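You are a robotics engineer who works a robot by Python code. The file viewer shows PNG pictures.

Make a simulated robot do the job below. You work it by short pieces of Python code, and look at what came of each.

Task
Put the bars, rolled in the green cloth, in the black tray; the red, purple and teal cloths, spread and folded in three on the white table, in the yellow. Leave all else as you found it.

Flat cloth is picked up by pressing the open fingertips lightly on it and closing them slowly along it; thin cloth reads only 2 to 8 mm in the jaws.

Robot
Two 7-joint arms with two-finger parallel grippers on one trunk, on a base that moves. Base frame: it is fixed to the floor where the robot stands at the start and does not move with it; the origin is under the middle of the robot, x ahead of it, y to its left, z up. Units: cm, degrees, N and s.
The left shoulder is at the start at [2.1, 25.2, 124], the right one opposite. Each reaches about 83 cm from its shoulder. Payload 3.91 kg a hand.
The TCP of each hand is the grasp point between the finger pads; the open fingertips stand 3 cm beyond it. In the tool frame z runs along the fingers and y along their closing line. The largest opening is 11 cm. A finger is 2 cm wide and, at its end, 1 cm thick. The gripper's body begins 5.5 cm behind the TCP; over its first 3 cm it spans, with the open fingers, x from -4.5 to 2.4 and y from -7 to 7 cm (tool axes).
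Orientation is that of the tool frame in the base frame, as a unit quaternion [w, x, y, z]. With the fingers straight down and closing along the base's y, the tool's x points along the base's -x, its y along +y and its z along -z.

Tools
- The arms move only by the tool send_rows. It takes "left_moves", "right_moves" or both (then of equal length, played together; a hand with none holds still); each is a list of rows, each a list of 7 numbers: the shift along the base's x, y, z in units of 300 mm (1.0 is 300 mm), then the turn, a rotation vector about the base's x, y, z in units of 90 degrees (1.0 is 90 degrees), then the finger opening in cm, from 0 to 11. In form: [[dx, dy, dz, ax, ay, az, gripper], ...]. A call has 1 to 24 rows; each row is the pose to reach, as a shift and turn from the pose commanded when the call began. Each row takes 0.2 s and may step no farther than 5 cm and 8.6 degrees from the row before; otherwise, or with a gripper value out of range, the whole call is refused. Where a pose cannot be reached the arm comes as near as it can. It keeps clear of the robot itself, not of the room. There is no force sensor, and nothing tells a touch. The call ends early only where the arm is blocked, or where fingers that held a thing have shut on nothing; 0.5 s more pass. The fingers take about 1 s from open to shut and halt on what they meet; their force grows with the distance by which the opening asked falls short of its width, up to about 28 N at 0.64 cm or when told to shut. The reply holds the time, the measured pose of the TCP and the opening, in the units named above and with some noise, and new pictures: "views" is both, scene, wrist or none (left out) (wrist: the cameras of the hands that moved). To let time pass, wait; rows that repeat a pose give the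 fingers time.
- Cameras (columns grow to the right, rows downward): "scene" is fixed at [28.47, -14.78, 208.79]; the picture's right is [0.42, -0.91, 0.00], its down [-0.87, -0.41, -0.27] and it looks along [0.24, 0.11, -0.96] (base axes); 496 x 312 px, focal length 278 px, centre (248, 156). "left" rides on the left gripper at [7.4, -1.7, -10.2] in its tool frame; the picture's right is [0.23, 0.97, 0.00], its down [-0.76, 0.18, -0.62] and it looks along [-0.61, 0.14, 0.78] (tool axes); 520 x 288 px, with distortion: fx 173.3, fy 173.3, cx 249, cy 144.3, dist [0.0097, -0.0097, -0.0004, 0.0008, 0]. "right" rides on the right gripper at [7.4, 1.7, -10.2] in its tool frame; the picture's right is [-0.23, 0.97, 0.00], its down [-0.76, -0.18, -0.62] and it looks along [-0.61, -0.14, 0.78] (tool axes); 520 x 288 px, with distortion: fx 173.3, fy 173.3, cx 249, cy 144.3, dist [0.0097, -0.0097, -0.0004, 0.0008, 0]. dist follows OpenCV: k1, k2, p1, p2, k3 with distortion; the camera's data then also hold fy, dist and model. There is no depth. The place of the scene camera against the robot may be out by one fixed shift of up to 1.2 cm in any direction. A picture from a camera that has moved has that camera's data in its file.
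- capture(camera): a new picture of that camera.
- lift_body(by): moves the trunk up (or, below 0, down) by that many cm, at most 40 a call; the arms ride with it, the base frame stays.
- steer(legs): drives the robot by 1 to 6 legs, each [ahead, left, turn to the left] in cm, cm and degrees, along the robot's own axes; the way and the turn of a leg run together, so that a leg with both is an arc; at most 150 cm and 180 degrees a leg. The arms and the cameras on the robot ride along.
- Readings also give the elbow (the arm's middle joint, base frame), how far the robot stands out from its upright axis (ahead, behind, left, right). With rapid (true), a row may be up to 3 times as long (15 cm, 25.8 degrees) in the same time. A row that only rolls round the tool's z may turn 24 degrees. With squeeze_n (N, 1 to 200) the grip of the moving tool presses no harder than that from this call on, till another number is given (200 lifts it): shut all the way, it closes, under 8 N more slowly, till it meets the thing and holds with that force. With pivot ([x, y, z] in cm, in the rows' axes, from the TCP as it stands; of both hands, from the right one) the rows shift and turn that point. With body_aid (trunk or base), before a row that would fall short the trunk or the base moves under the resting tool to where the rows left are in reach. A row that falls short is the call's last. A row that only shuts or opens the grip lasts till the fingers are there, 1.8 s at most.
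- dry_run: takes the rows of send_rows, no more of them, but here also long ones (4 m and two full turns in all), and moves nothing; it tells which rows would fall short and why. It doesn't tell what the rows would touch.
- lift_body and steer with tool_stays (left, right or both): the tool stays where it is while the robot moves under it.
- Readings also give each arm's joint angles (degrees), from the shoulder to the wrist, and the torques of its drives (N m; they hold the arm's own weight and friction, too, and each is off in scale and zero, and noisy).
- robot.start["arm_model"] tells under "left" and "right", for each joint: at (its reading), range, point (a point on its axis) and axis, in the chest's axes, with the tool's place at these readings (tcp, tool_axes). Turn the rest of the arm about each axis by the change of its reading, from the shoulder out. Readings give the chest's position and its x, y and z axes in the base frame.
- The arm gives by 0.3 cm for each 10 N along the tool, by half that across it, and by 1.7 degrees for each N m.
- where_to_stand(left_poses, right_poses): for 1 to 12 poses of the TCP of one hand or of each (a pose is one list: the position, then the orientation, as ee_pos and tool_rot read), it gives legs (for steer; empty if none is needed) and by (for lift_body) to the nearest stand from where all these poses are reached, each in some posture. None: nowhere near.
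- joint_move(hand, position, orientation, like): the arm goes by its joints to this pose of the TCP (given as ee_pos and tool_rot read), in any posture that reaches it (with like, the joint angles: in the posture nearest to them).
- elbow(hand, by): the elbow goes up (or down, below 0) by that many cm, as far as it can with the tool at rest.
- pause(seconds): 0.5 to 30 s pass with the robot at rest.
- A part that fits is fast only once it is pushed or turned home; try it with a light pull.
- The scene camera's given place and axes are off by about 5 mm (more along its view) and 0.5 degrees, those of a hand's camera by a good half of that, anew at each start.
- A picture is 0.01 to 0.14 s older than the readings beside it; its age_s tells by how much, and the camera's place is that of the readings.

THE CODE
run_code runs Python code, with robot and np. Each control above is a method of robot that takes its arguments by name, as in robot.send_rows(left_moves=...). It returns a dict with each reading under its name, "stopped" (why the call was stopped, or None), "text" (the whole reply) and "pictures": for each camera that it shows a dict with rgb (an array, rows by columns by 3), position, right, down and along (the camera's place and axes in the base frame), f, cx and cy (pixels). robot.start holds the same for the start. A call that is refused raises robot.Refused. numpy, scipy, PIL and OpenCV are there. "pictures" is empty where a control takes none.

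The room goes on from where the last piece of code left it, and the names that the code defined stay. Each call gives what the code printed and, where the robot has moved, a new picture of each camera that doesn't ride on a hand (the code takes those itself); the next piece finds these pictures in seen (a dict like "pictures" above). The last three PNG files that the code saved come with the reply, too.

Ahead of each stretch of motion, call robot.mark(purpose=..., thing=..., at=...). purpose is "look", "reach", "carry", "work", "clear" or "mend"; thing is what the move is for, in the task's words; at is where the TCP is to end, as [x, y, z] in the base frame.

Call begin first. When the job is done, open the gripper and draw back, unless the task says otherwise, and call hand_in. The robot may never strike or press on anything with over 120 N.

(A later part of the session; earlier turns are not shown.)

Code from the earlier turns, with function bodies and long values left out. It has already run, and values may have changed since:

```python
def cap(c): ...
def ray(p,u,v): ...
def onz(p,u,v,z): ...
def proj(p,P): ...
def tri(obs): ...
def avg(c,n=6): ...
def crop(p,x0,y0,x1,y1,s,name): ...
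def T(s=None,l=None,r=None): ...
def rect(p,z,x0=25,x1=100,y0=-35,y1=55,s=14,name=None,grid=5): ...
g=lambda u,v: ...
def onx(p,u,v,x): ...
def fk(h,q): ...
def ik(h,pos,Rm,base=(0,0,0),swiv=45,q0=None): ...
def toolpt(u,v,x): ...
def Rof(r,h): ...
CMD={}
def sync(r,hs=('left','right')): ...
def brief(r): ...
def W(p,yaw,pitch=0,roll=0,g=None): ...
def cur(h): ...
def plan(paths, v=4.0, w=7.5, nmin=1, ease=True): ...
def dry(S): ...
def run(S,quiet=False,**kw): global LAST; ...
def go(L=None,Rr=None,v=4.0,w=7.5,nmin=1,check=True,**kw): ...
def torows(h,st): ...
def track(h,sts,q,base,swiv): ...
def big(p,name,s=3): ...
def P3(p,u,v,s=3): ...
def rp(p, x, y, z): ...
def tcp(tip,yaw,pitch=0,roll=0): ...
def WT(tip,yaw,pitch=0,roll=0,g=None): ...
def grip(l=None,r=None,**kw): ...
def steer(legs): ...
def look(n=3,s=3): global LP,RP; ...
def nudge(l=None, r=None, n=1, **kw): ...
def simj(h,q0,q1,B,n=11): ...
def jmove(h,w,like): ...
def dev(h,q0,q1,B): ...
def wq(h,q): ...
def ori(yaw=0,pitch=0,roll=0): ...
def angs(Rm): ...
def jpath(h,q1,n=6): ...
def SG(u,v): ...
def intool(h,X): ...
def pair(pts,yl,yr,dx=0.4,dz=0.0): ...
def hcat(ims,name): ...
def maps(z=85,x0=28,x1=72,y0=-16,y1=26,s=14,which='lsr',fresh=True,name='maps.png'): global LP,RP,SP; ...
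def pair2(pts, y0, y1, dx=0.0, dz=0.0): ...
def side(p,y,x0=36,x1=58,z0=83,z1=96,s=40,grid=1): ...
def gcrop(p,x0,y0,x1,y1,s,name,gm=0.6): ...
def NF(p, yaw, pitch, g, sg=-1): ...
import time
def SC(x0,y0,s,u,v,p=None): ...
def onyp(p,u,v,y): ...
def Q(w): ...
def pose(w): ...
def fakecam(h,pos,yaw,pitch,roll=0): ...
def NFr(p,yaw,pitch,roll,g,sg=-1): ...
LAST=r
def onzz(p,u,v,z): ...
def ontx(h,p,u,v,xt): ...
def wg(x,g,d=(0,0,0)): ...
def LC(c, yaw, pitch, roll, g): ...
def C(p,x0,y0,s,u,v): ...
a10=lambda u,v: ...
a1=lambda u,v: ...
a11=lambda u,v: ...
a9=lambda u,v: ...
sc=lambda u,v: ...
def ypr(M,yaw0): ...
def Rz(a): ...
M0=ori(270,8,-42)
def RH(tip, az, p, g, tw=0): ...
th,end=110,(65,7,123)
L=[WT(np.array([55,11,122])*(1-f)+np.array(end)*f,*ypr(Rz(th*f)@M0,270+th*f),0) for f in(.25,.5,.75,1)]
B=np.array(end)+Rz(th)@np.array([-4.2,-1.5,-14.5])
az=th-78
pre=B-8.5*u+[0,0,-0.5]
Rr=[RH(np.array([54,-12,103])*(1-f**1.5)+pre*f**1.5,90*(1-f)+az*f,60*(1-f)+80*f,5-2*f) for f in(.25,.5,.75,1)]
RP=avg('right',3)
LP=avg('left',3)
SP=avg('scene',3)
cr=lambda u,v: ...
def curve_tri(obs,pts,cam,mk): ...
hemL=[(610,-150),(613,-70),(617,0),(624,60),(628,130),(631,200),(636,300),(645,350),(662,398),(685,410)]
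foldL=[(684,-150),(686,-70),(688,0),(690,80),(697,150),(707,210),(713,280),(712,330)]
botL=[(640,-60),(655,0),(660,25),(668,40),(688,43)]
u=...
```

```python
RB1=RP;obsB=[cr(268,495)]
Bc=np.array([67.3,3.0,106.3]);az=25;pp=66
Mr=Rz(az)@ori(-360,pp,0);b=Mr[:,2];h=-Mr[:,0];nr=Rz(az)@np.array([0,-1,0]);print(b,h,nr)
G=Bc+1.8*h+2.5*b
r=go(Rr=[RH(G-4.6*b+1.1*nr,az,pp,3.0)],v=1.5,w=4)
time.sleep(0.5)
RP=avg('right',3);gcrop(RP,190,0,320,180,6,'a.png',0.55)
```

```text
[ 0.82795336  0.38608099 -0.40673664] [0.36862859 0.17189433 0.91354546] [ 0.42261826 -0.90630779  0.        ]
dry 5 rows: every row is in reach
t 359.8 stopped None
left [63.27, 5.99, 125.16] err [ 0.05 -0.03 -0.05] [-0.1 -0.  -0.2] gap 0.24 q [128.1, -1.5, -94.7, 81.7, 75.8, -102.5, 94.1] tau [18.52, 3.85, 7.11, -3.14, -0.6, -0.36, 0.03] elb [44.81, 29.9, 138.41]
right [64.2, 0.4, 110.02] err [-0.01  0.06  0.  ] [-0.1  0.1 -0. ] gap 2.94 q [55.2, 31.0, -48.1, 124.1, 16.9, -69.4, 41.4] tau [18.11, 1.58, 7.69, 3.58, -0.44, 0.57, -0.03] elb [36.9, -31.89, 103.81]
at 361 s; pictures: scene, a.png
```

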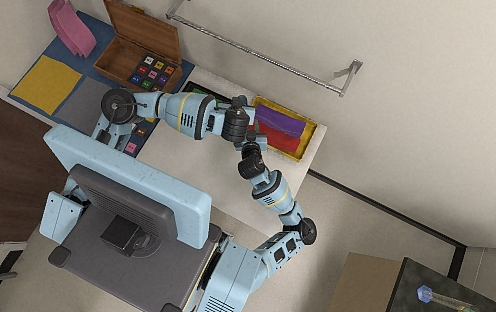

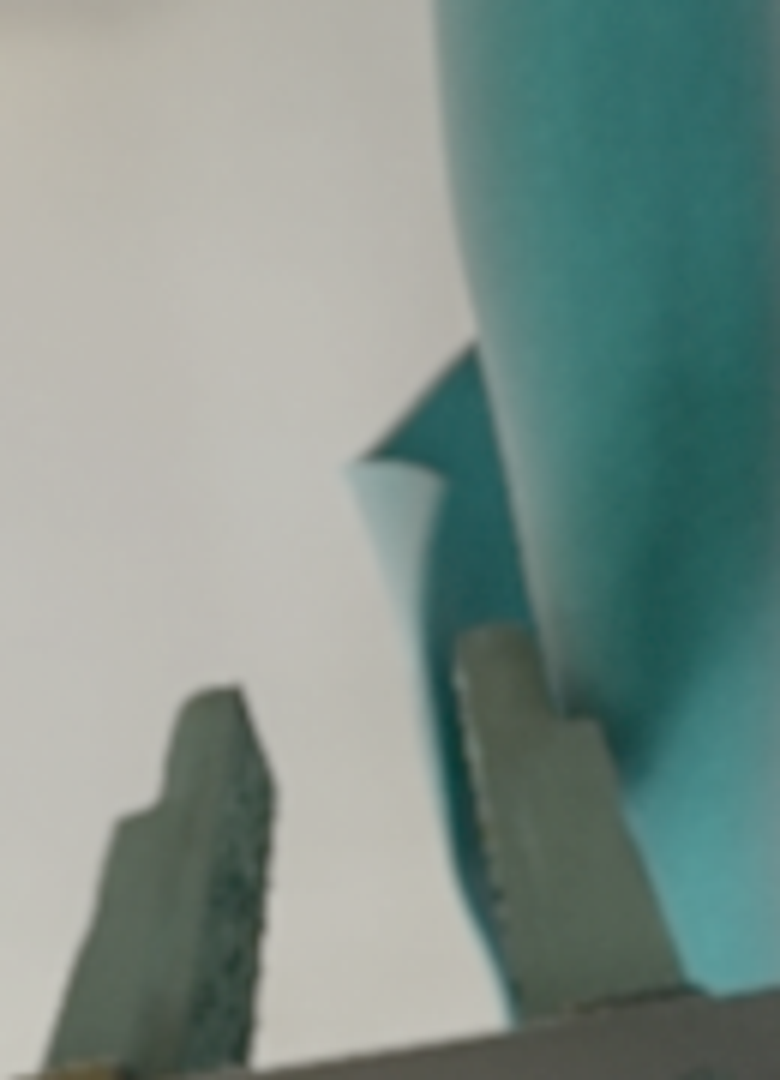

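```python
RB2=RP;c2=lambda u,v:C(RB2,190,0,6,u,v);c1=lambda u,v:C(RB1,205,0,6,u,v)
Bt=tri([c1(268,495),c2(447,480)]);print(Bt,intool('right',Bt[0]))
hem1=[(268,495),(262,530),(260,570),(266,620),(275,670),(285,720),(297,765),(330,830)]
for u,v in((435,520),(424,570),(422,620),(432,700),(445,800),(458,890)):
    X=curve_tri(c2(u,v),hem1,None,c1);print((u,v),X,intool('right',X[0][0]))
bot1=[(268,495),(250,460),(225,430),(208,405),(240,360),(278,318)]
for u,v in((420,465),(385,460),(350,462),(410,405),(470,345)):
    X=curve_tri(c2(u,v),bot1,None,c1);print('bot',(u,v),X,intool('right',X[0][0]))
for xt in (1,0,-1): print(xt,[ontx('right',RB2,(190+u/6)*3,v/2,xt) for u,v in((424,570),(422,620),(432,700))])
print('finger inner tip corner',ontx('right',RB2,(190+457/6)*3,635/2,1.0),ontx('right',RB2,(190+240/6)*3,685/2,1.0))
```

```text
(array([ 66.1 ,   2.9 , 106.01]), [0.26, 0.26]) [2.52 1.52 4.19]
(435, 520) ((array([ 67.95,   3.67, 106.33]), [0.08, 0.08]), array([268., 495.])) [1.42 1.43 5.88]
(424, 570) ((array([ 68.78,   3.77, 106.99]), [0.0, 0.0]), array([263., 522.])) [0.49 1.17 6.34]
(422, 620) ((array([ 69.32,   3.79, 107.78]), [0.0, 0.0]), array([261., 556.])) [-0.43  0.96  6.48]
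(432, 700) ((array([ 70.73,   4.29, 109.29]), [0.0, 0.0]), array([264., 607.])) [-2.42  0.82  7.22]
(445, 800) ((array([ 70.68,   4.15, 111.22]), [0.0, 0.0]), array([278., 683.])) [-4.14  0.71  6.34]
(458, 890) ((array([ 69.61,   3.62, 112.7 ]), [0.0, 0.0]), array([294., 753.])) [-5.    0.69  4.65]
bot (420, 465) ((array([ 76.06,   7.32, 104.45]), [0.0, 0.0]), array([225., 381.])) [-0.48  1.31 14.77]
bot (385, 460) ((array([ 69.31,   3.68, 105.12]), [0.0, 0.0]), array([229., 434.])) [2.02 0.87 7.51]
bot (350, 462) ((array([ 63.82,   1.18, 105.73]), [0.21, 0.21]), array([268., 495.])) [3.92 0.92 1.75]
bot (410, 405) ((array([ 71.23,   5.16, 104.  ]), [0.0, 0.0]), array([234., 368.])) [ 2.08  1.4  10.12]
bot (470, 345) ((array([ 70.83,   6.34, 103.23]), [0.02, 0.02]), array([278., 318.])) [ 2.73  2.64 10.56]
1 [array([1.  , 1.21, 5.1 ]), array([1. , 1.1, 3.4]), array([1.  , 1.11, 1.12])]
0 [array([-0.  ,  1.14,  7.5 ]), array([0.  , 1.01, 5.53]), array([0.  , 1.03, 2.89])]
-1 [array([-1.  ,  1.08,  9.9 ]), array([-1.  ,  0.93,  7.66]), array([-1.  ,  0.94,  4.67])]
finger inner tip corner [1.   1.54 2.71] [ 1.   -1.5   2.59]
at 361 s; pictures: none, as the robot has not moved
```

```python
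Mr=CMD['right'][1];d1=Mr@np.array([0.1,0.35,1.3]);d2=Mr@np.array([0.2,0.3,4.8])
a=cur('right');w1=a.copy();w1[:3]+=d1;w2=a.copy();w2[:3]+=d2
r=go(Rr=[w1,w2],v=1.1,w=4)
time.sleep(0.5)
RP=avg('right',3);LP=cap('left');hcat([gcrop(RP,190,0,320,180,6,None,0.55),gcrop(LP,180,0,310,180,6,None,0.55)],'a.png')
```

```text
dry 5 rows: every row is in reach
t 362.7 stopped None
left [63.28, 6.0, 125.15] err [ 0.06 -0.02 -0.06] [-0.2 -0.  -0.3] gap 0.24 q [128.1, -1.5, -94.7, 81.7, 75.8, -102.4, 94.1] tau [17.93, 3.71, 7.09, -3.19, -0.6, -0.3, 0.04] elb [44.81, 29.9, 138.41]
right [68.07, 2.46, 107.85] err [ 0.09  0.03 -0.03] [-0.1  0.1 -0. ] gap 2.94 q [56.3, 26.3, -49.8, 113.9, 15.0, -63.7, 39.5] tau [19.35, 0.83, 7.6, 4.64, -0.53, 0.73, 0.0] elb [38.12, -29.3, 103.29]
at 365 s; pictures: scene, a.png
```

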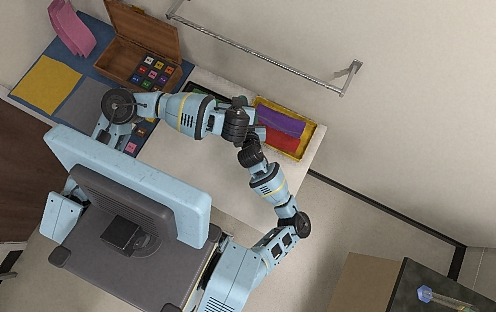

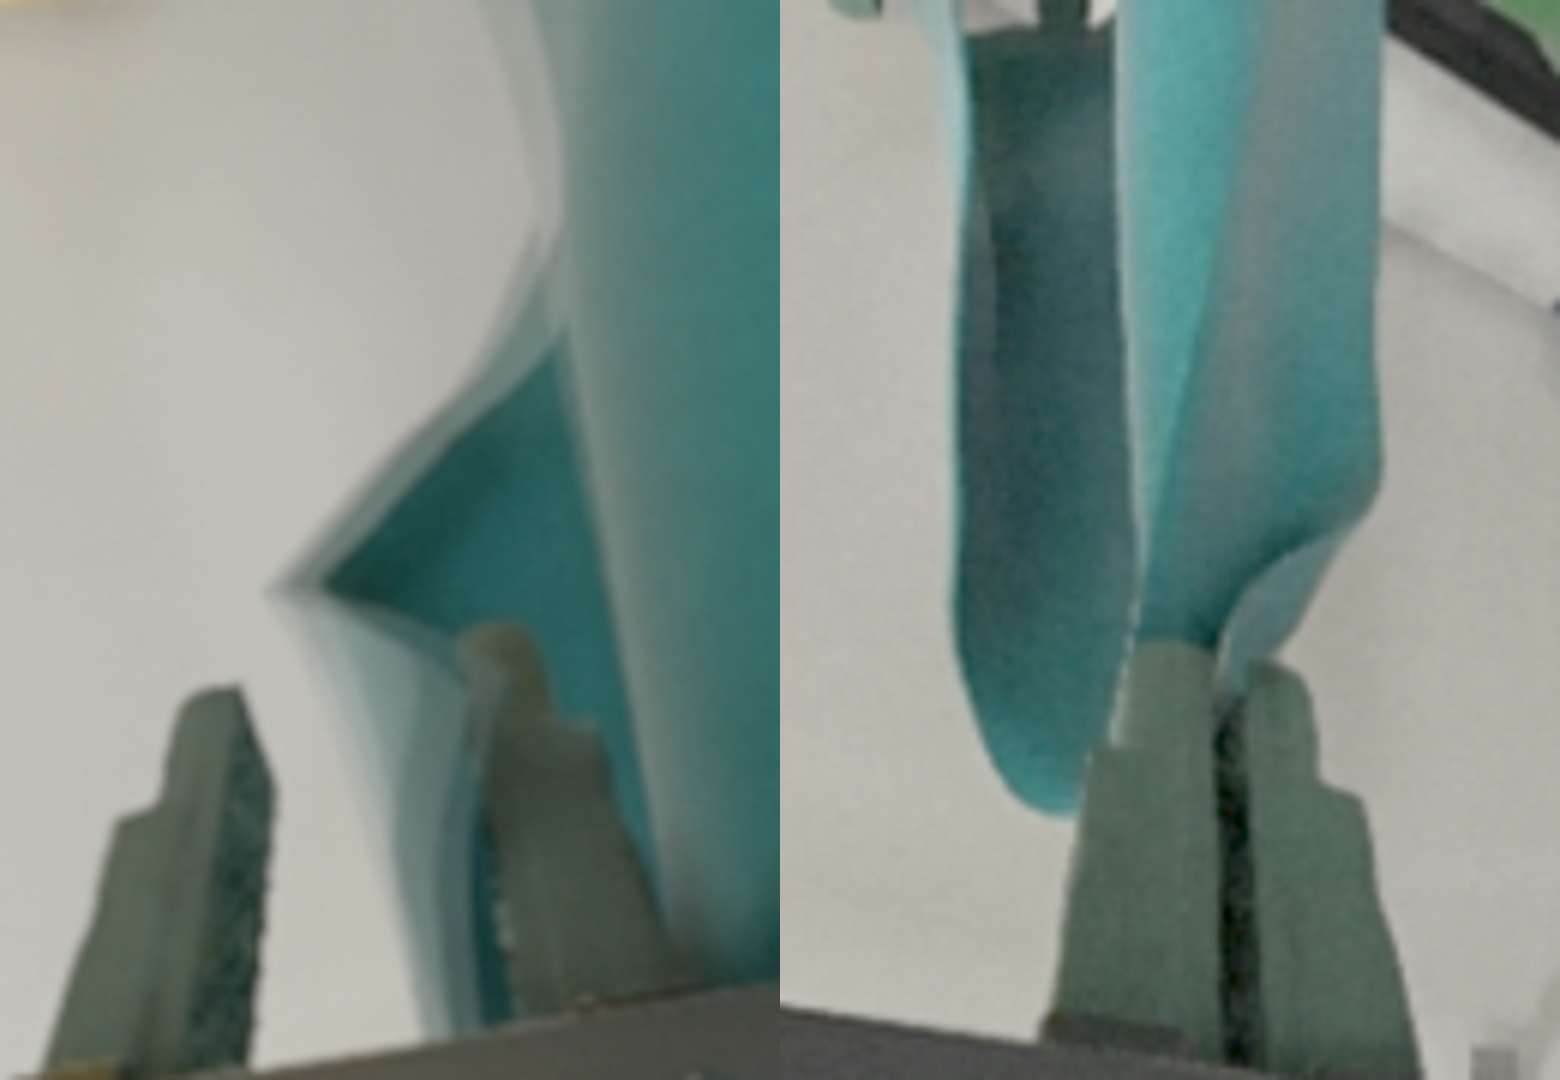

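```python
RP=cap('right');RPb=cap('right');hcat([gcrop(RP,215,70,305,180,8,None,0.55),gcrop(RPb,215,70,305,180,8,None,0.55)],'a.png')
```

```text
at 366 s; pictures: a.png
```

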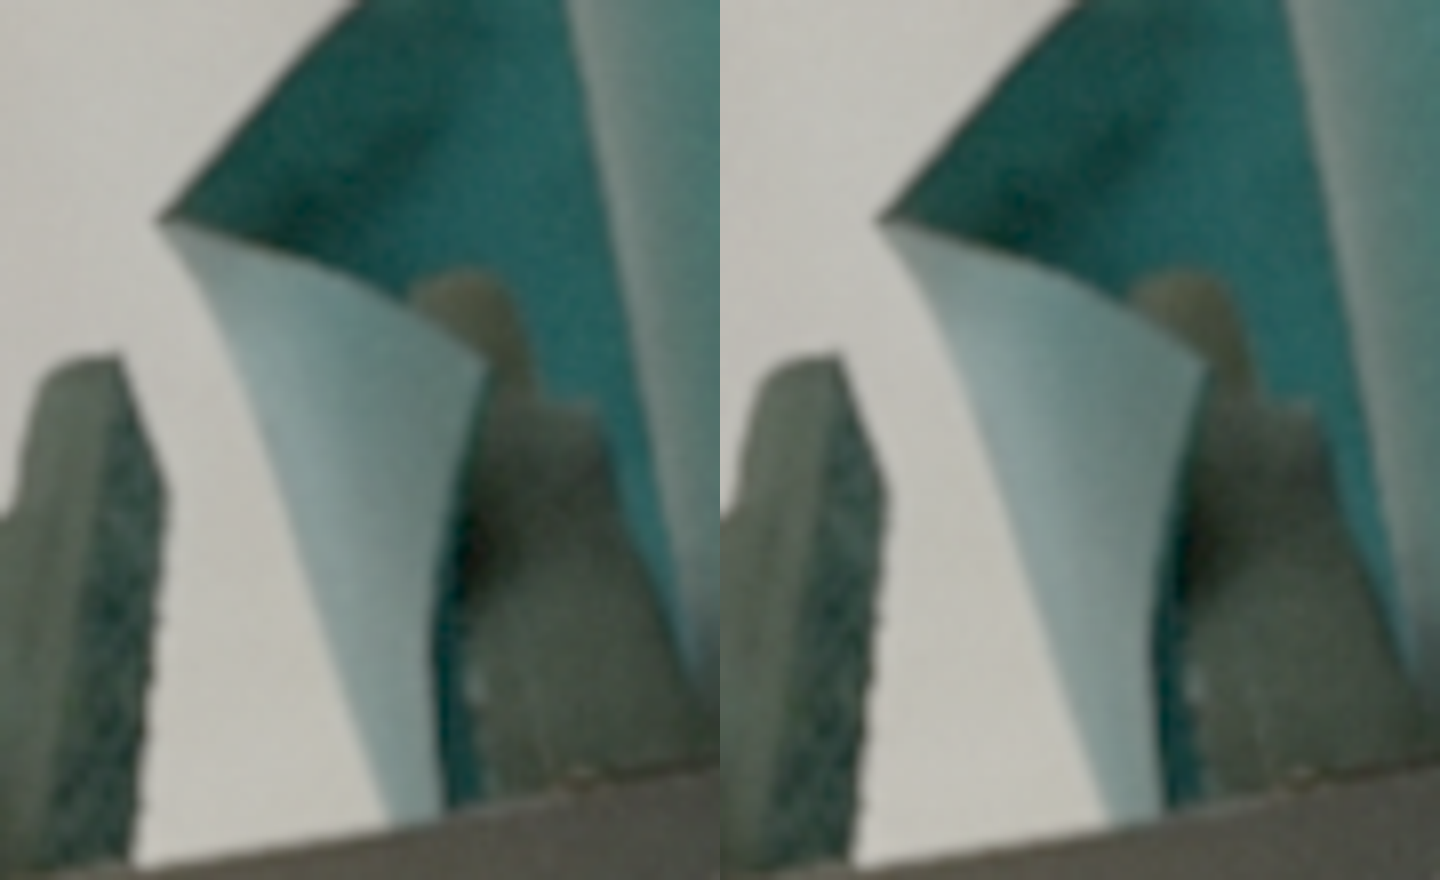

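```python
X=tri([c1(268,495),c2(447,480),C(RP,215,70,8,487,362)]);print(X,intool('right',X[0]))
X=tri([c2(447,480),C(RP,215,70,8,487,362)]);print(X,intool('right',X[0]))
for xt in (1.5,2,2.5,3): print(xt,ontx('right',RP,(215+487/8)*3,(70+362/8)*3,xt))
```

```text
(array([ 65.44,   2.85, 106.09]), [0.54, 0.07, 0.54]) [ 2.5   1.45 -1.21]
(array([ 63.87,   2.36, 106.15]), [0.22, 0.22]) [ 3.11  1.67 -2.73]
1.5 [1.5  2.01 0.14]
2 [ 2.    1.98 -0.74]
2.5 [ 2.5   1.94 -1.61]
3 [ 3.    1.9  -2.48]
at 366 s; pictures: none, as the robot has not moved
```

```python
d=CMD['right'][1]@np.array([0.3,0.3,-0.3])
r=nudge(r=(*d,0),n=3)
RP=cap('right');gcrop(RP,190,30,320,180,6,'a.png',0.55)
```

```text
t 367.3 stopped None
left [63.28, 6.0, 125.14] err [ 0.06 -0.02 -0.07] [-0.2 -0.  -0.3] gap 0.24 q [128.1, -1.5, -94.7, 81.7, 75.8, -102.4, 94.1] tau [18.02, 3.59, 6.98, -3.25, -0.6, -0.33, 0.02] elb [44.81, 29.9, 138.41]
right [67.6, 2.55, 107.68] err [ 0.11  0.01 -0.05] [-0.1  0.1  0.2] gap 0.21 q [55.7, 26.3, -49.9, 114.7, 14.4, -64.0, 39.8] tau [18.47, 0.9, 8.0, 4.46, -0.54, 0.63, 0.15] elb [37.81, -29.29, 103.09]
at 368 s; pictures: scene, a.png
```

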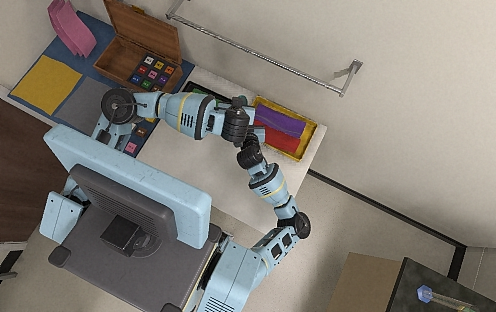

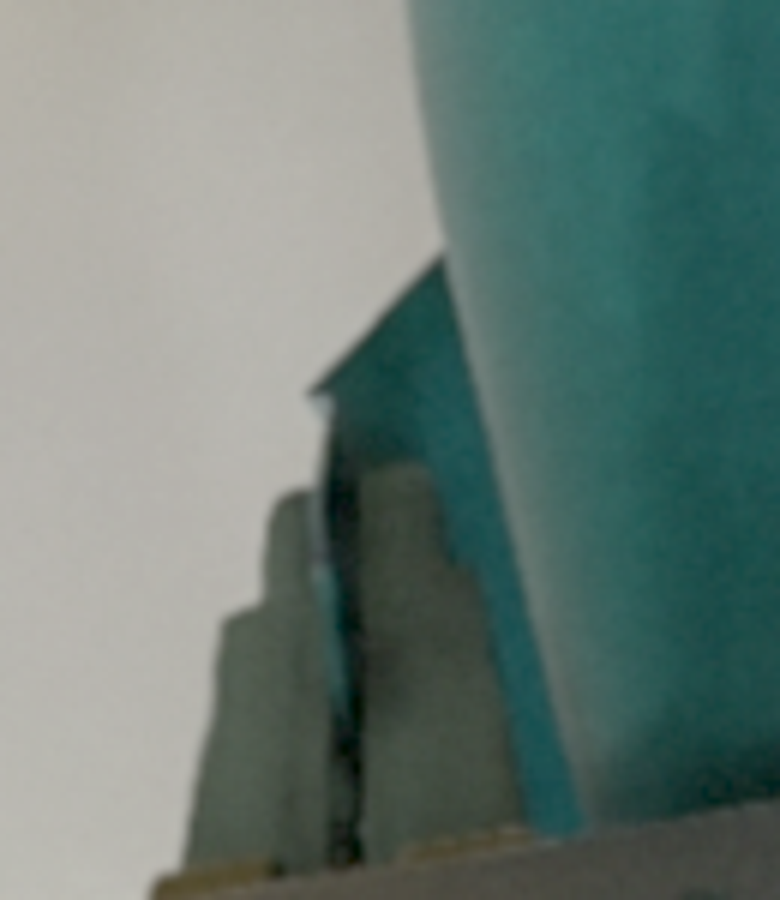

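```python
a=cur('left');b=cur('right');print(a,b)
def mix(a,y,f): return [a[3+i]*(1-f)+y[i]*f for i in range(3)]
yl=(270,26,0);yr=(-270,26,0)
L=[WT(p,*mix(a,yl,f),0) for p,f in(((64,9,123),.36),((63.5,10.5,120.5),.72),((63.5,11,116),1))]
Rr=[WT(p,*mix(b,yr,f),0) for p,f in(((68,0,110),.3),((65,-5,114),.66),((63.8,-8.2,115.9),1))]
Rr[0][5]+=10;Rr[1][5]+=12
for i,(p,f) in enumerate((((68,0,110),.3),((65,-5,114),.66))):
    m=mix(b,yr,f);m[2]+=8;Rr[i]=WT(p,*m,0)
S=plan({'left':L,'right':Rr},v=2,w=6)
tl=np.array([s[:3]+3*ori(*s[3:6])[:,2] for s in S['left']]);tr=np.array([s[:3]+3*ori(*s[3:6])[:,2] for s in S['right']])
print(np.linalg.norm(tl-tr,axis=1).round(1))
wl=np.array([s[:3]-19*ori(*s[3:6])[:,2] for s in S['left']]);wr=np.array([s[:3]-19*ori(*s[3:6])[:,2] for s in S['right']])
print(np.linalg.norm(wl-wr,axis=1).round(1))
if dry(S):
    robot.mark(purpose='work',thing='teal cloth',at=[62.2,11,118.7])
    r=run(S);time.sleep(1.5);look(1);SP=cap('scene');gcrop(SP,200,95,300,180,10,'s.png',0.8)
```

```text
[ 63.21978981   6.02186626 125.20773777 370.15405185  38.88098171
  19.02887248   0.        ] [  67.49375428    2.53866014  107.73165108 -349.26059192   63.83716746
   22.71086606    0.        ]
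[17.4 17.2 16.9 16.7 16.5 16.3 16.3 16.2 16.1 16.3 16.5 16.8 17.2 17.6
 18.1 18.6 19.  19.2]
[24.  23.7 23.4 23.1 22.9 22.8 22.8 22.5 22.2 21.9 21.7 21.5 21.2 20.8
 20.4 19.9 19.4 19.2]
dry 18 rows: every row is in reach
t 373.1 stopped None
left [62.29, 10.96, 118.69] err [ 0.11 -0.04 -0.01] [ 0.1  0.3 -0.1] gap 0.24 q [121.4, 17.0, -92.8, 97.6, 83.0, -86.1, -9.4] tau [18.24, 0.33, 8.08, -2.58, -0.33, -0.17, 0.02] elb [45.81, 40.72, 134.58]
right [62.58, -8.17, 118.59] err [ 0.1   0.03 -0.01] [0.2 0.1 0.1] gap 0.21 q [98.7, 37.0, -64.6, 110.0, 69.9, -103.4, -24.5] tau [20.2, 0.5, 9.24, -0.18, -0.45, 0.29, 0.08] elb [43.49, -34.48, 123.48]
at 375 s; pictures: scene, left.png, right.png, s.png
```

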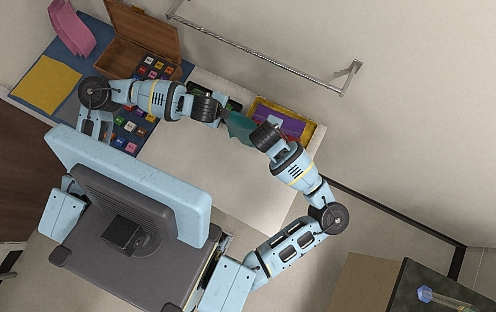

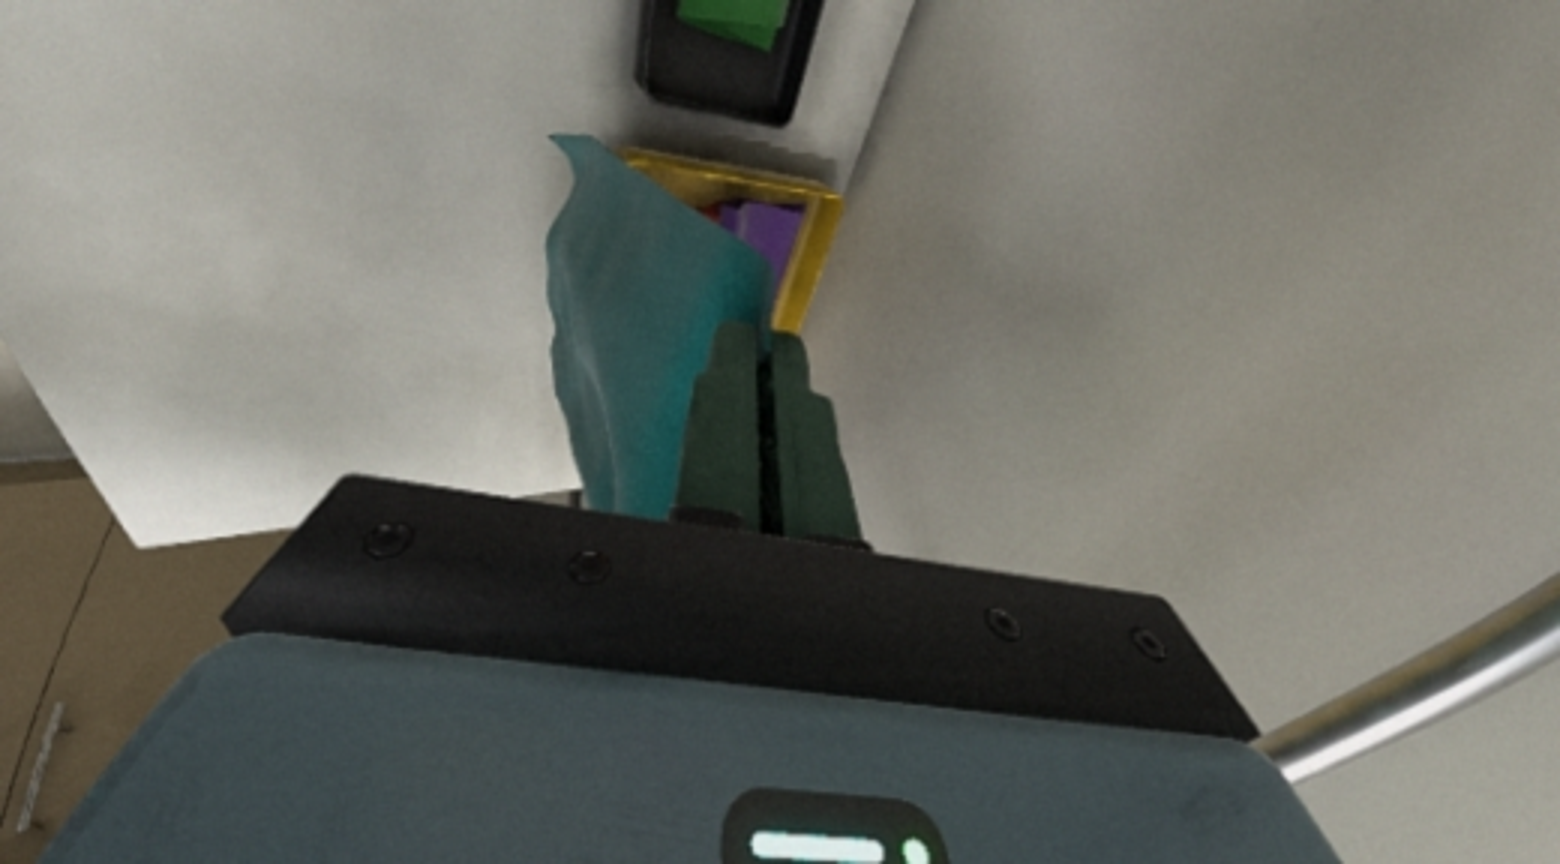

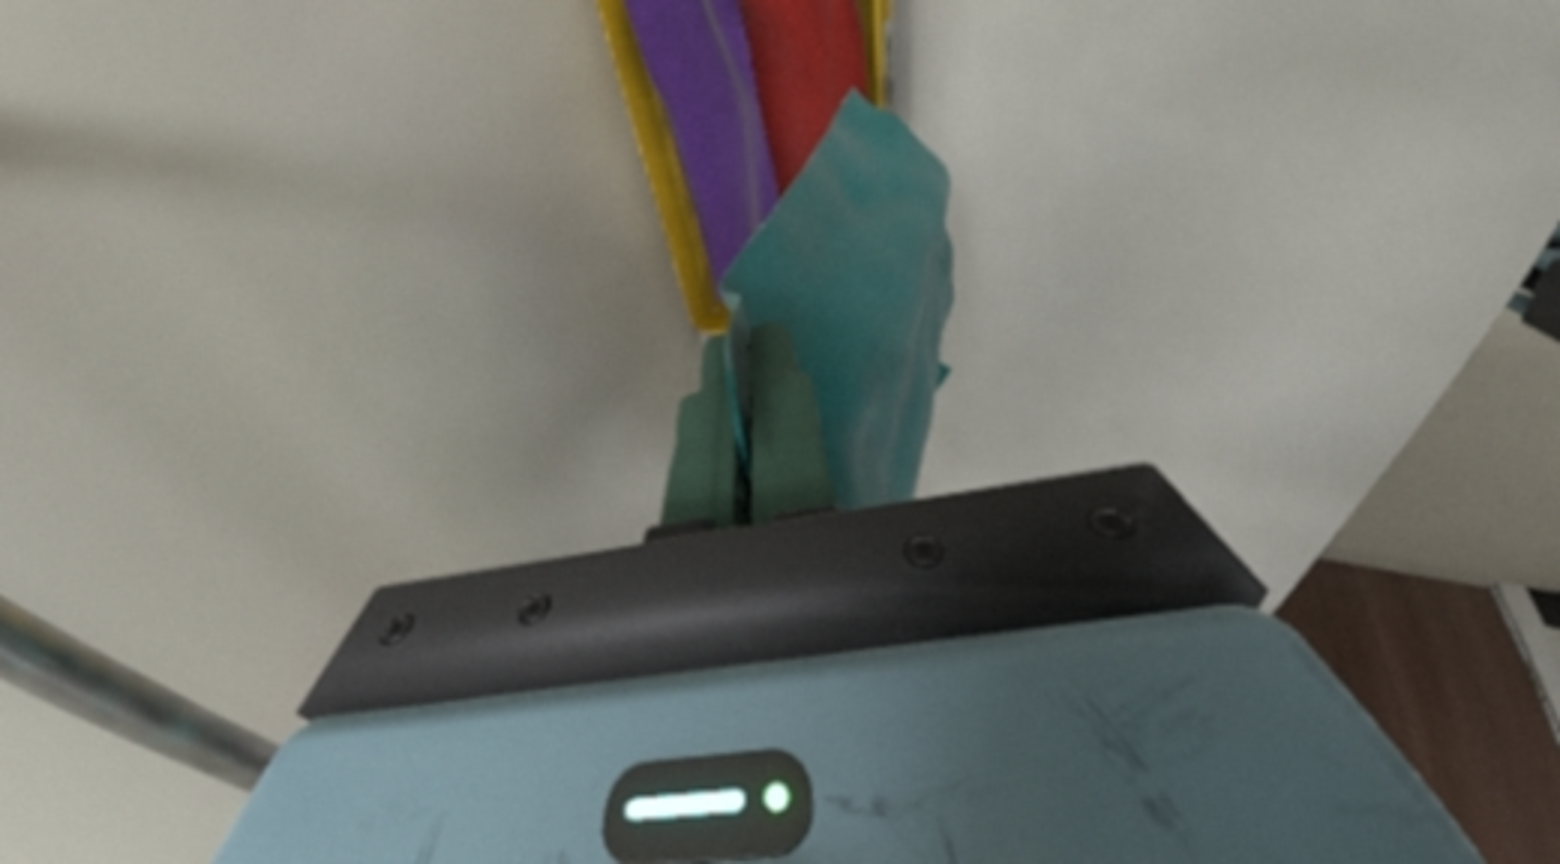

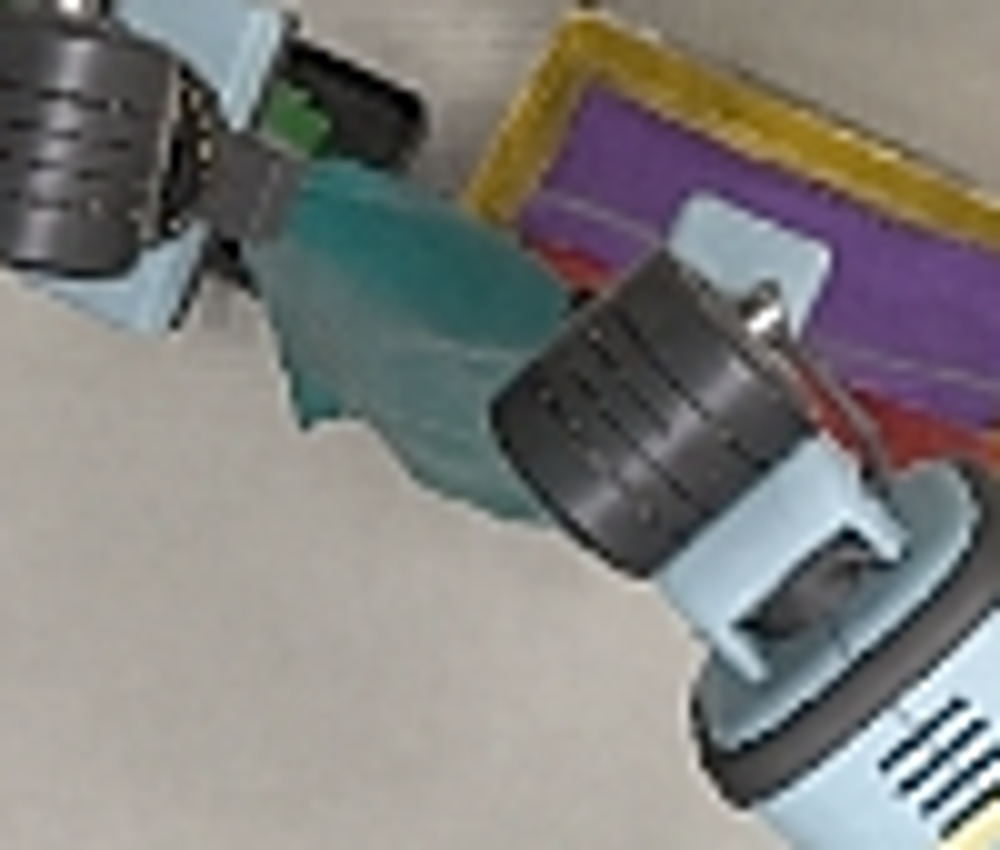

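```python
LP=cap('left');RP=cap('right');SP=cap('scene')
hcat([gcrop(LP,170,30,290,180,6,None,0.6),gcrop(RP,220,20,340,170,6,None,0.6)],'a.png');gcrop(SP,200,95,300,180,10,'s.png',0.8)
```

```text
at 375 s; pictures: a.png, s.png
```

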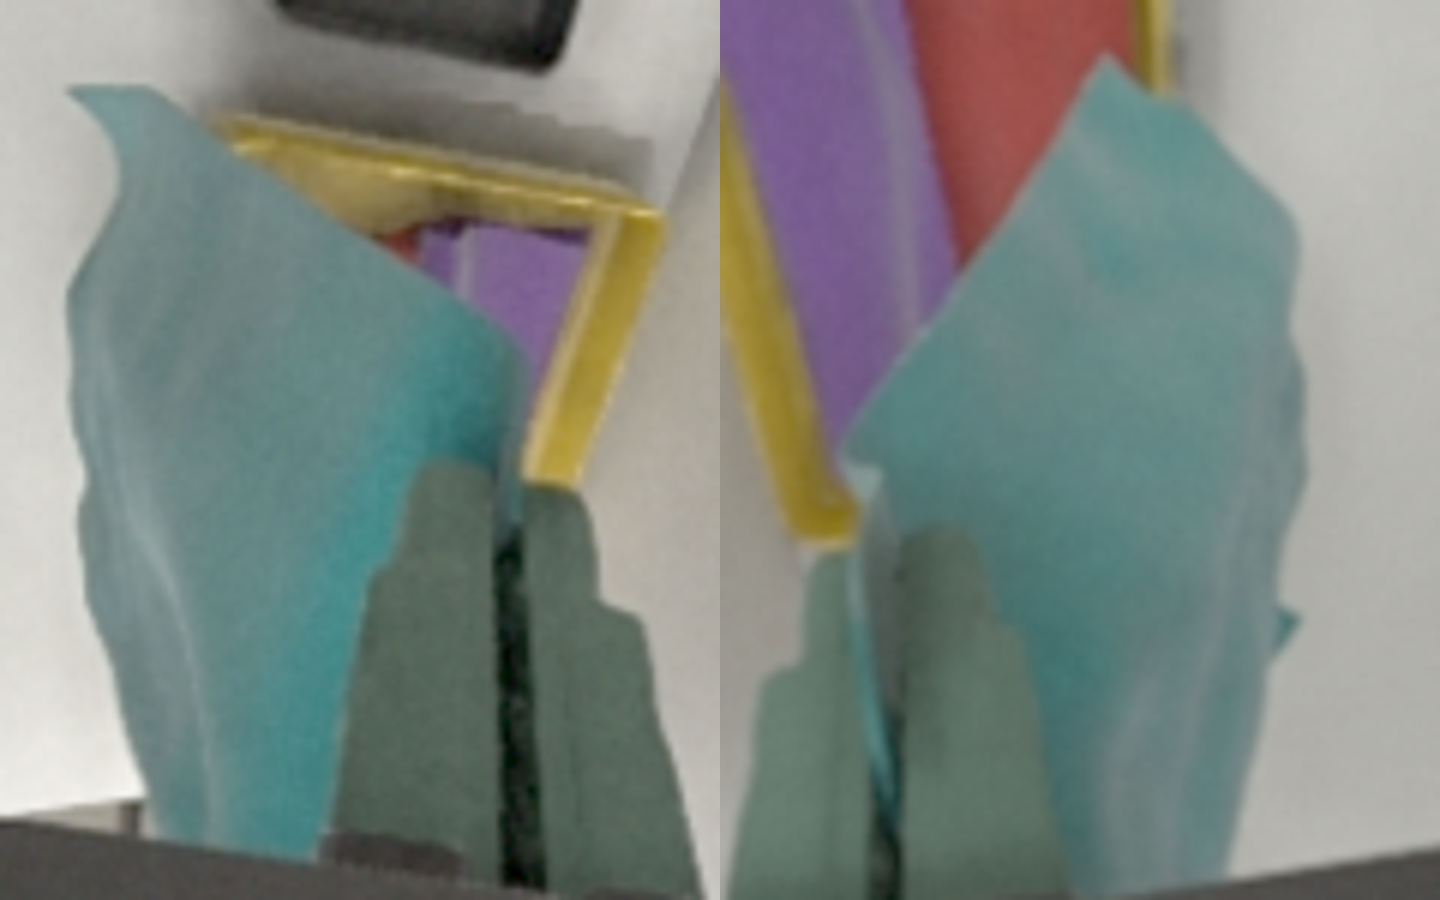

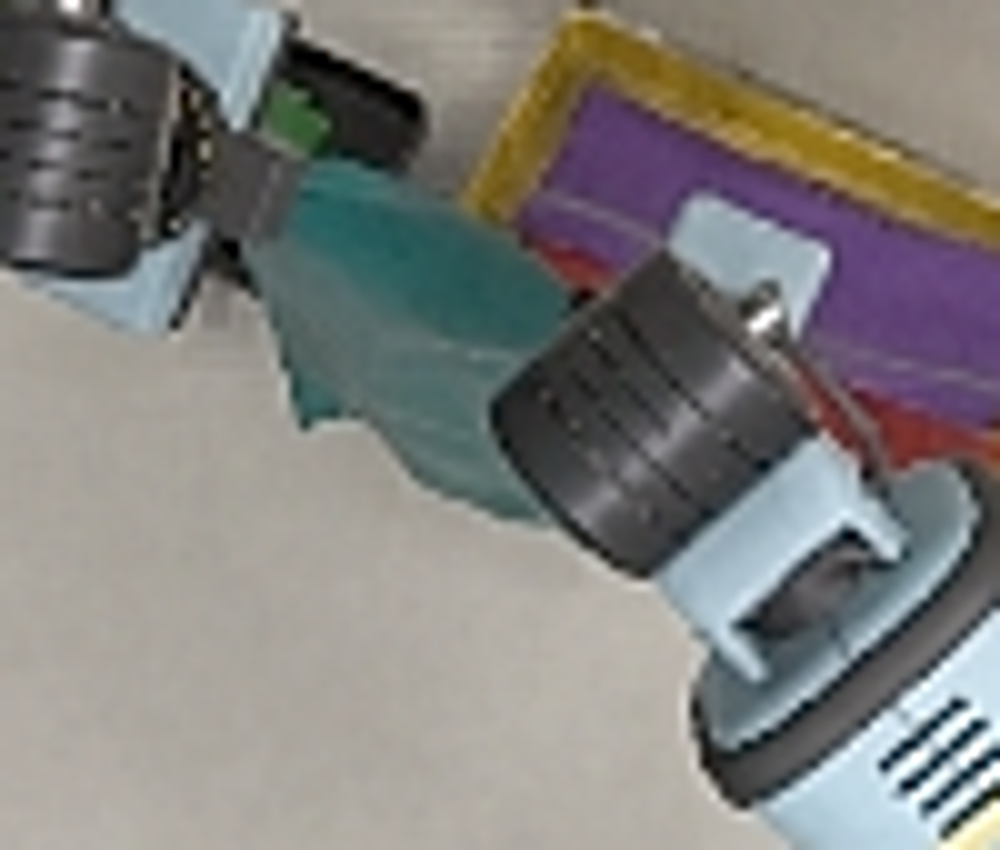

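```python
cl=lambda u,v:C(LP,170,30,6,u,v);crr=lambda u,v:C(RP,220,20,6,u-720,v);cs=lambda u,v:C(SP,200,95,10,u,v)
print('D',tri([cl(68,92),crr(1302,620)]),tri([cl(68,92),cs(305,430)]))
for z in (88,89,90,91,92): print(z,'C',onz(*crr(1110,55),z).round(1),'mid',onz(*crr(1298,230),z).round(1),onz(*crr(1308,440),z).round(1),'L',onz(*cl(68,300),z).round(1),onz(*cl(82,560),z).round(1),onz(*cl(145,800),z).round(1))
print(LAST['left_joint torques'],LAST['right_joint torques'])
```

```text
D (array([62.41,  9.97, 89.34]), [0.14, 0.14]) (array([62.35, 10.08, 90.11]), [0.22, 0.22])
88 C [ 68.9 -10.6  88. ] mid [63.1 -4.6 88. ] [62.6  2.8 88. ] L [62.4  3.  88. ] [62.8 -8.2 88. ] [ 66.  -23.6  88. ]
89 C [ 68.5 -10.7  89. ] mid [62.9 -4.9 89. ] [62.5  2.4 89. ] L [62.3  3.3 89. ] [62.7 -7.5 89. ] [ 65.7 -22.5  89. ]
90 C [ 68.2 -10.9  90. ] mid [62.7 -5.2 90. ] [62.3  1.9 90. ] L [62.1  3.7 90. ] [62.5 -6.9 90. ] [ 65.5 -21.5  90. ]
91 C [ 67.9 -11.   91. ] mid [62.6 -5.5 91. ] [62.2  1.4 91. ] L [61.9  4.1 91. ] [62.3 -6.2 91. ] [ 65.2 -20.4  91. ]
92 C [ 67.6 -11.1  92. ] mid [62.4 -5.7 92. ] [62.   0.9 92. ] L [61.8  4.5 92. ] [62.2 -5.5 92. ] [ 65.  -19.3  92. ]
[18.24, 0.33, 8.08, -2.58, -0.33, -0.17, 0.02] [20.2, 0.5, 9.24, -0.18, -0.45, 0.29, 0.08]
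at 375 s; pictures: none, as the robot has not moved
```

```python
robot.mark(purpose='carry',thing='teal cloth',at=[37.5,11.2,89.6])
pts=[(61.2,113.6,23),(58.2,109.4,19),(50,100.6,12),(42,92,4),(39,88.4,0),(37.3,86.6,-2)]
yr=[-8.9,-9.1,-9.1,-9.1,-9.1,-9.1];dxs=[0.2,0.3,0.5,0.7,0.8,0.9]
L=[WT([x,11.2,z],270,p) for x,z,p in pts];Rr=[WT([x+dx,y,z-0.3],-270,p) for (x,z,p),dx,y in zip(pts,dxs,yr)]
r=go(L=L,Rr=Rr,v=[1.5,2.2,3,3,2,1.3],w=7)
look(2);hcat([rect(p,85,28,72,-20,22,s=12) for p in (LP,RP,avg('scene',3))],'m2.png')
```

```text
dry 17 rows: every row is in reach
t 378.8 stopped None
left [37.49, 11.15, 89.56] err [ 0.09 -0.05 -0.04] [ 0.  -0.1  0. ] gap 0.24 q [92.0, 14.4, -111.8, 122.9, 69.8, -74.8, 22.4] tau [14.82, -0.06, 6.52, 1.94, 0.23, -0.38, -0.04] elb [46.99, 39.38, 117.29]
right [38.35, -9.11, 89.27] err [ 0.05 -0.01 -0.03] [-0.   0.1 -0. ] gap 0.21 q [66.8, 48.6, -88.0, 135.7, 58.3, -89.5, -2.9] tau [12.98, 3.5, 6.48, 3.92, -0.05, -0.02, 0.21] elb [35.1, -39.7, 110.2]
at 379 s; pictures: scene, left.png, right.png, m2.png
```

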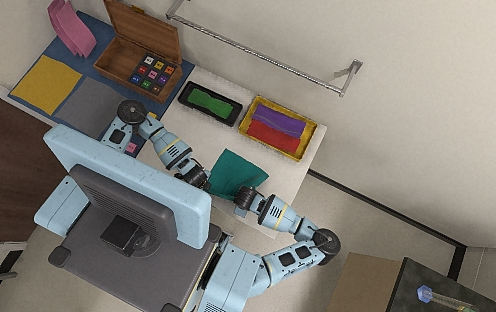

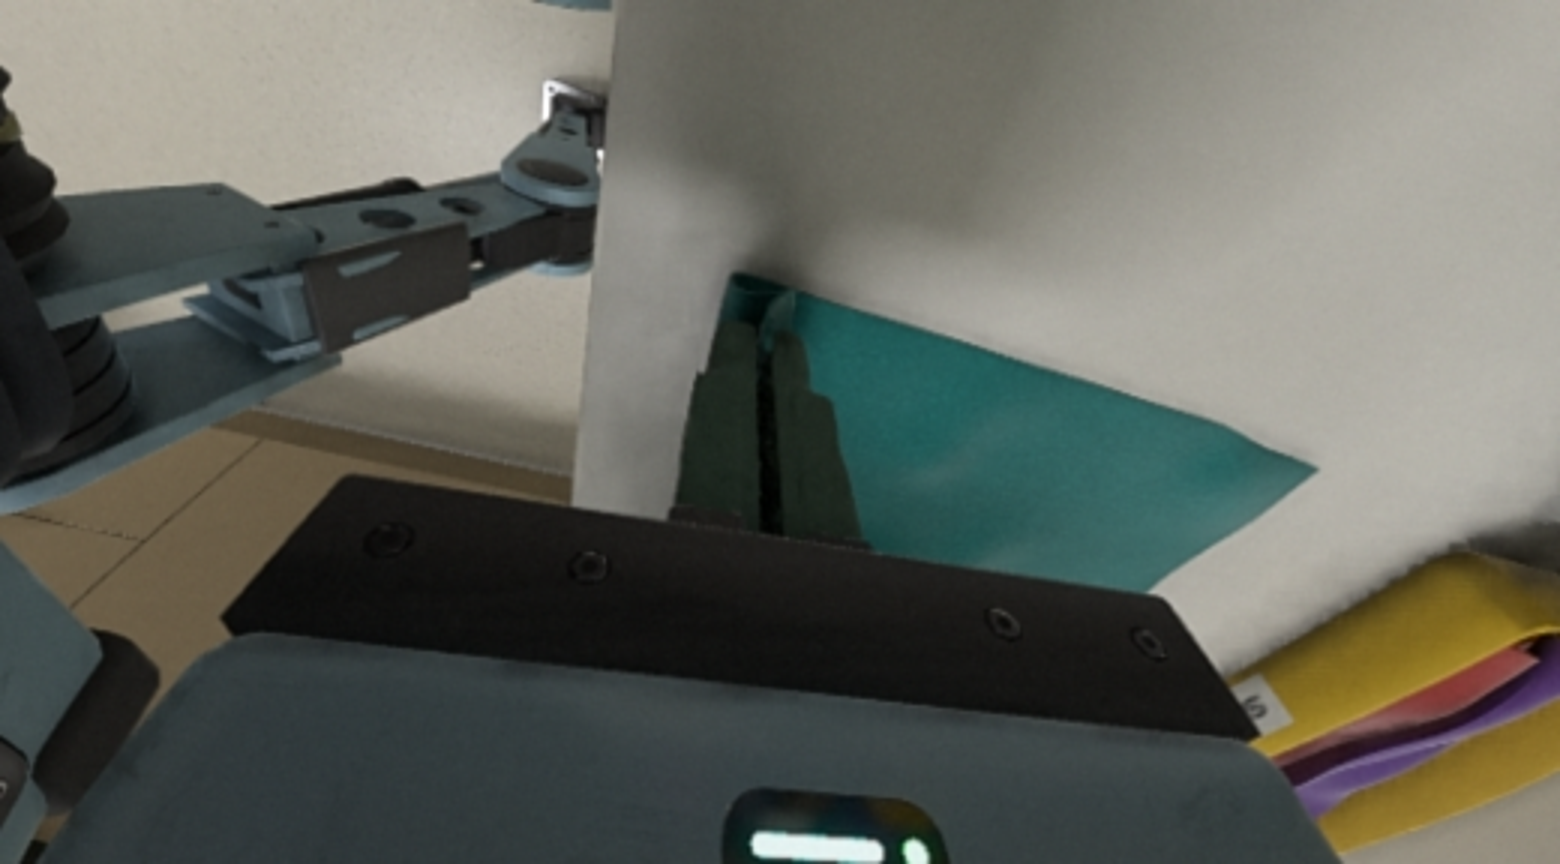

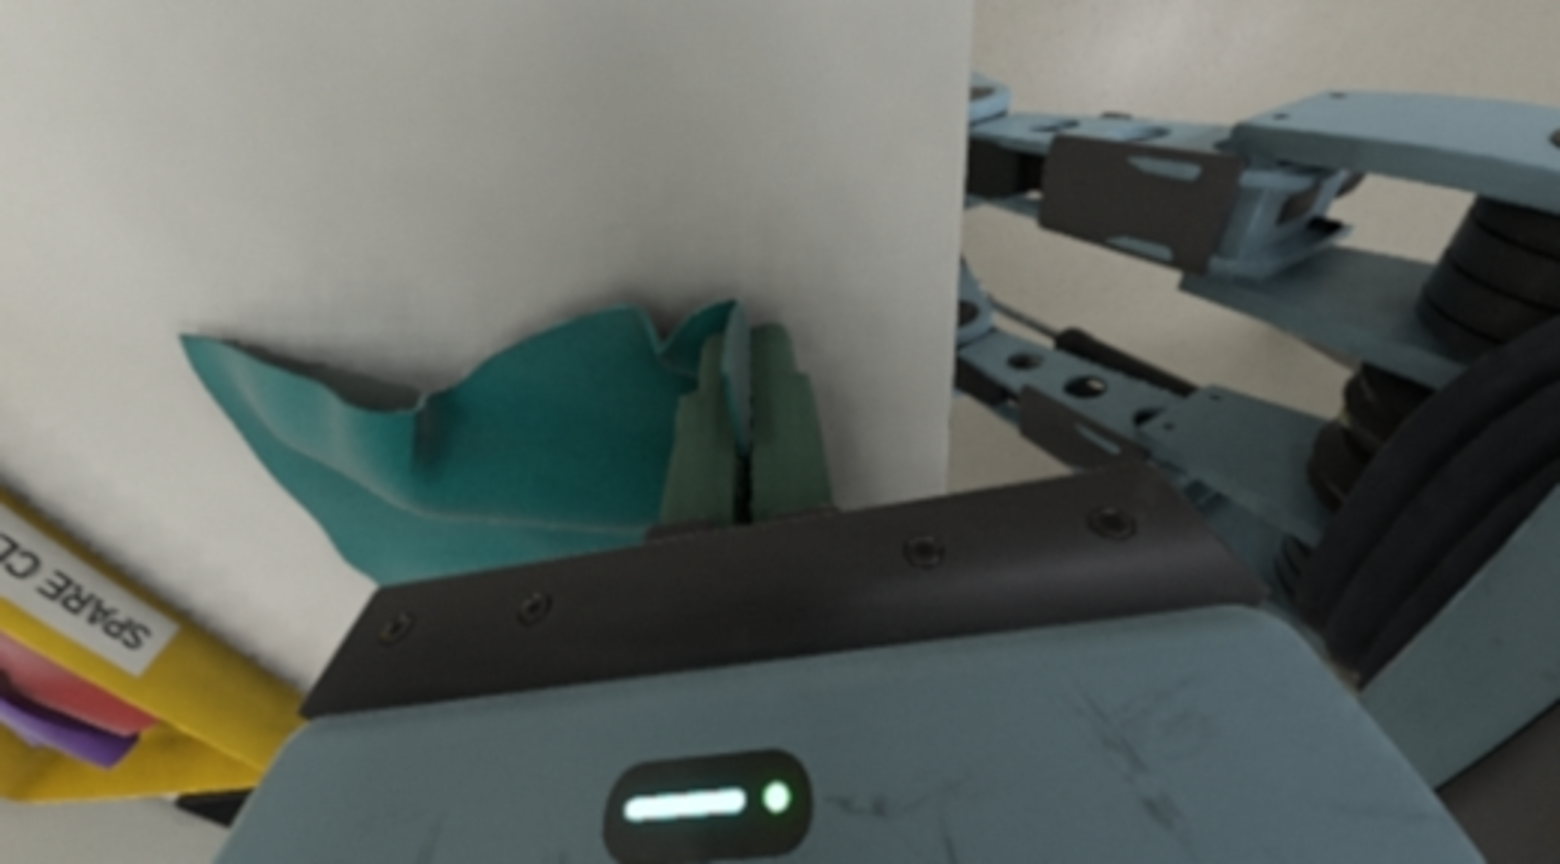

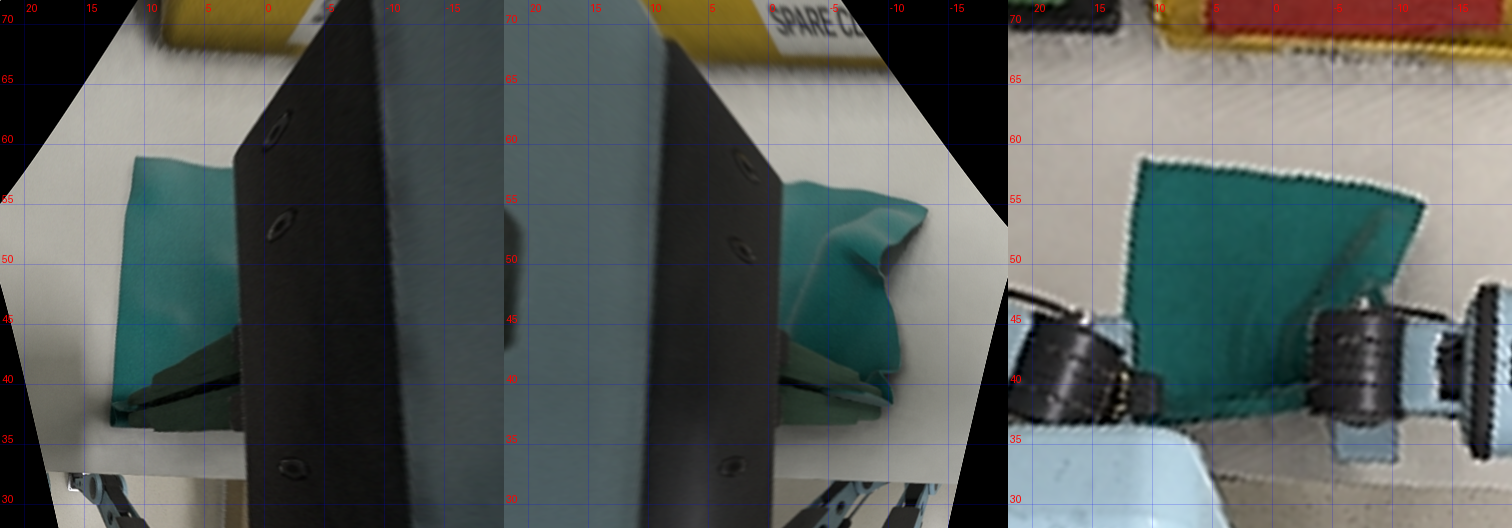

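```python
LP=avg('left',5);RP=avg('right',5)
gcrop(RP,50,85,270,205,7,'a.png',0.55);gcrop(LP,230,80,450,205,7,'b.png',0.55)
SP=avg('scene',6);gcrop(SP,195,135,285,215,11,'s.png',0.7)
```

```text
at 379 s; pictures: a.png, b.png, s.png
```

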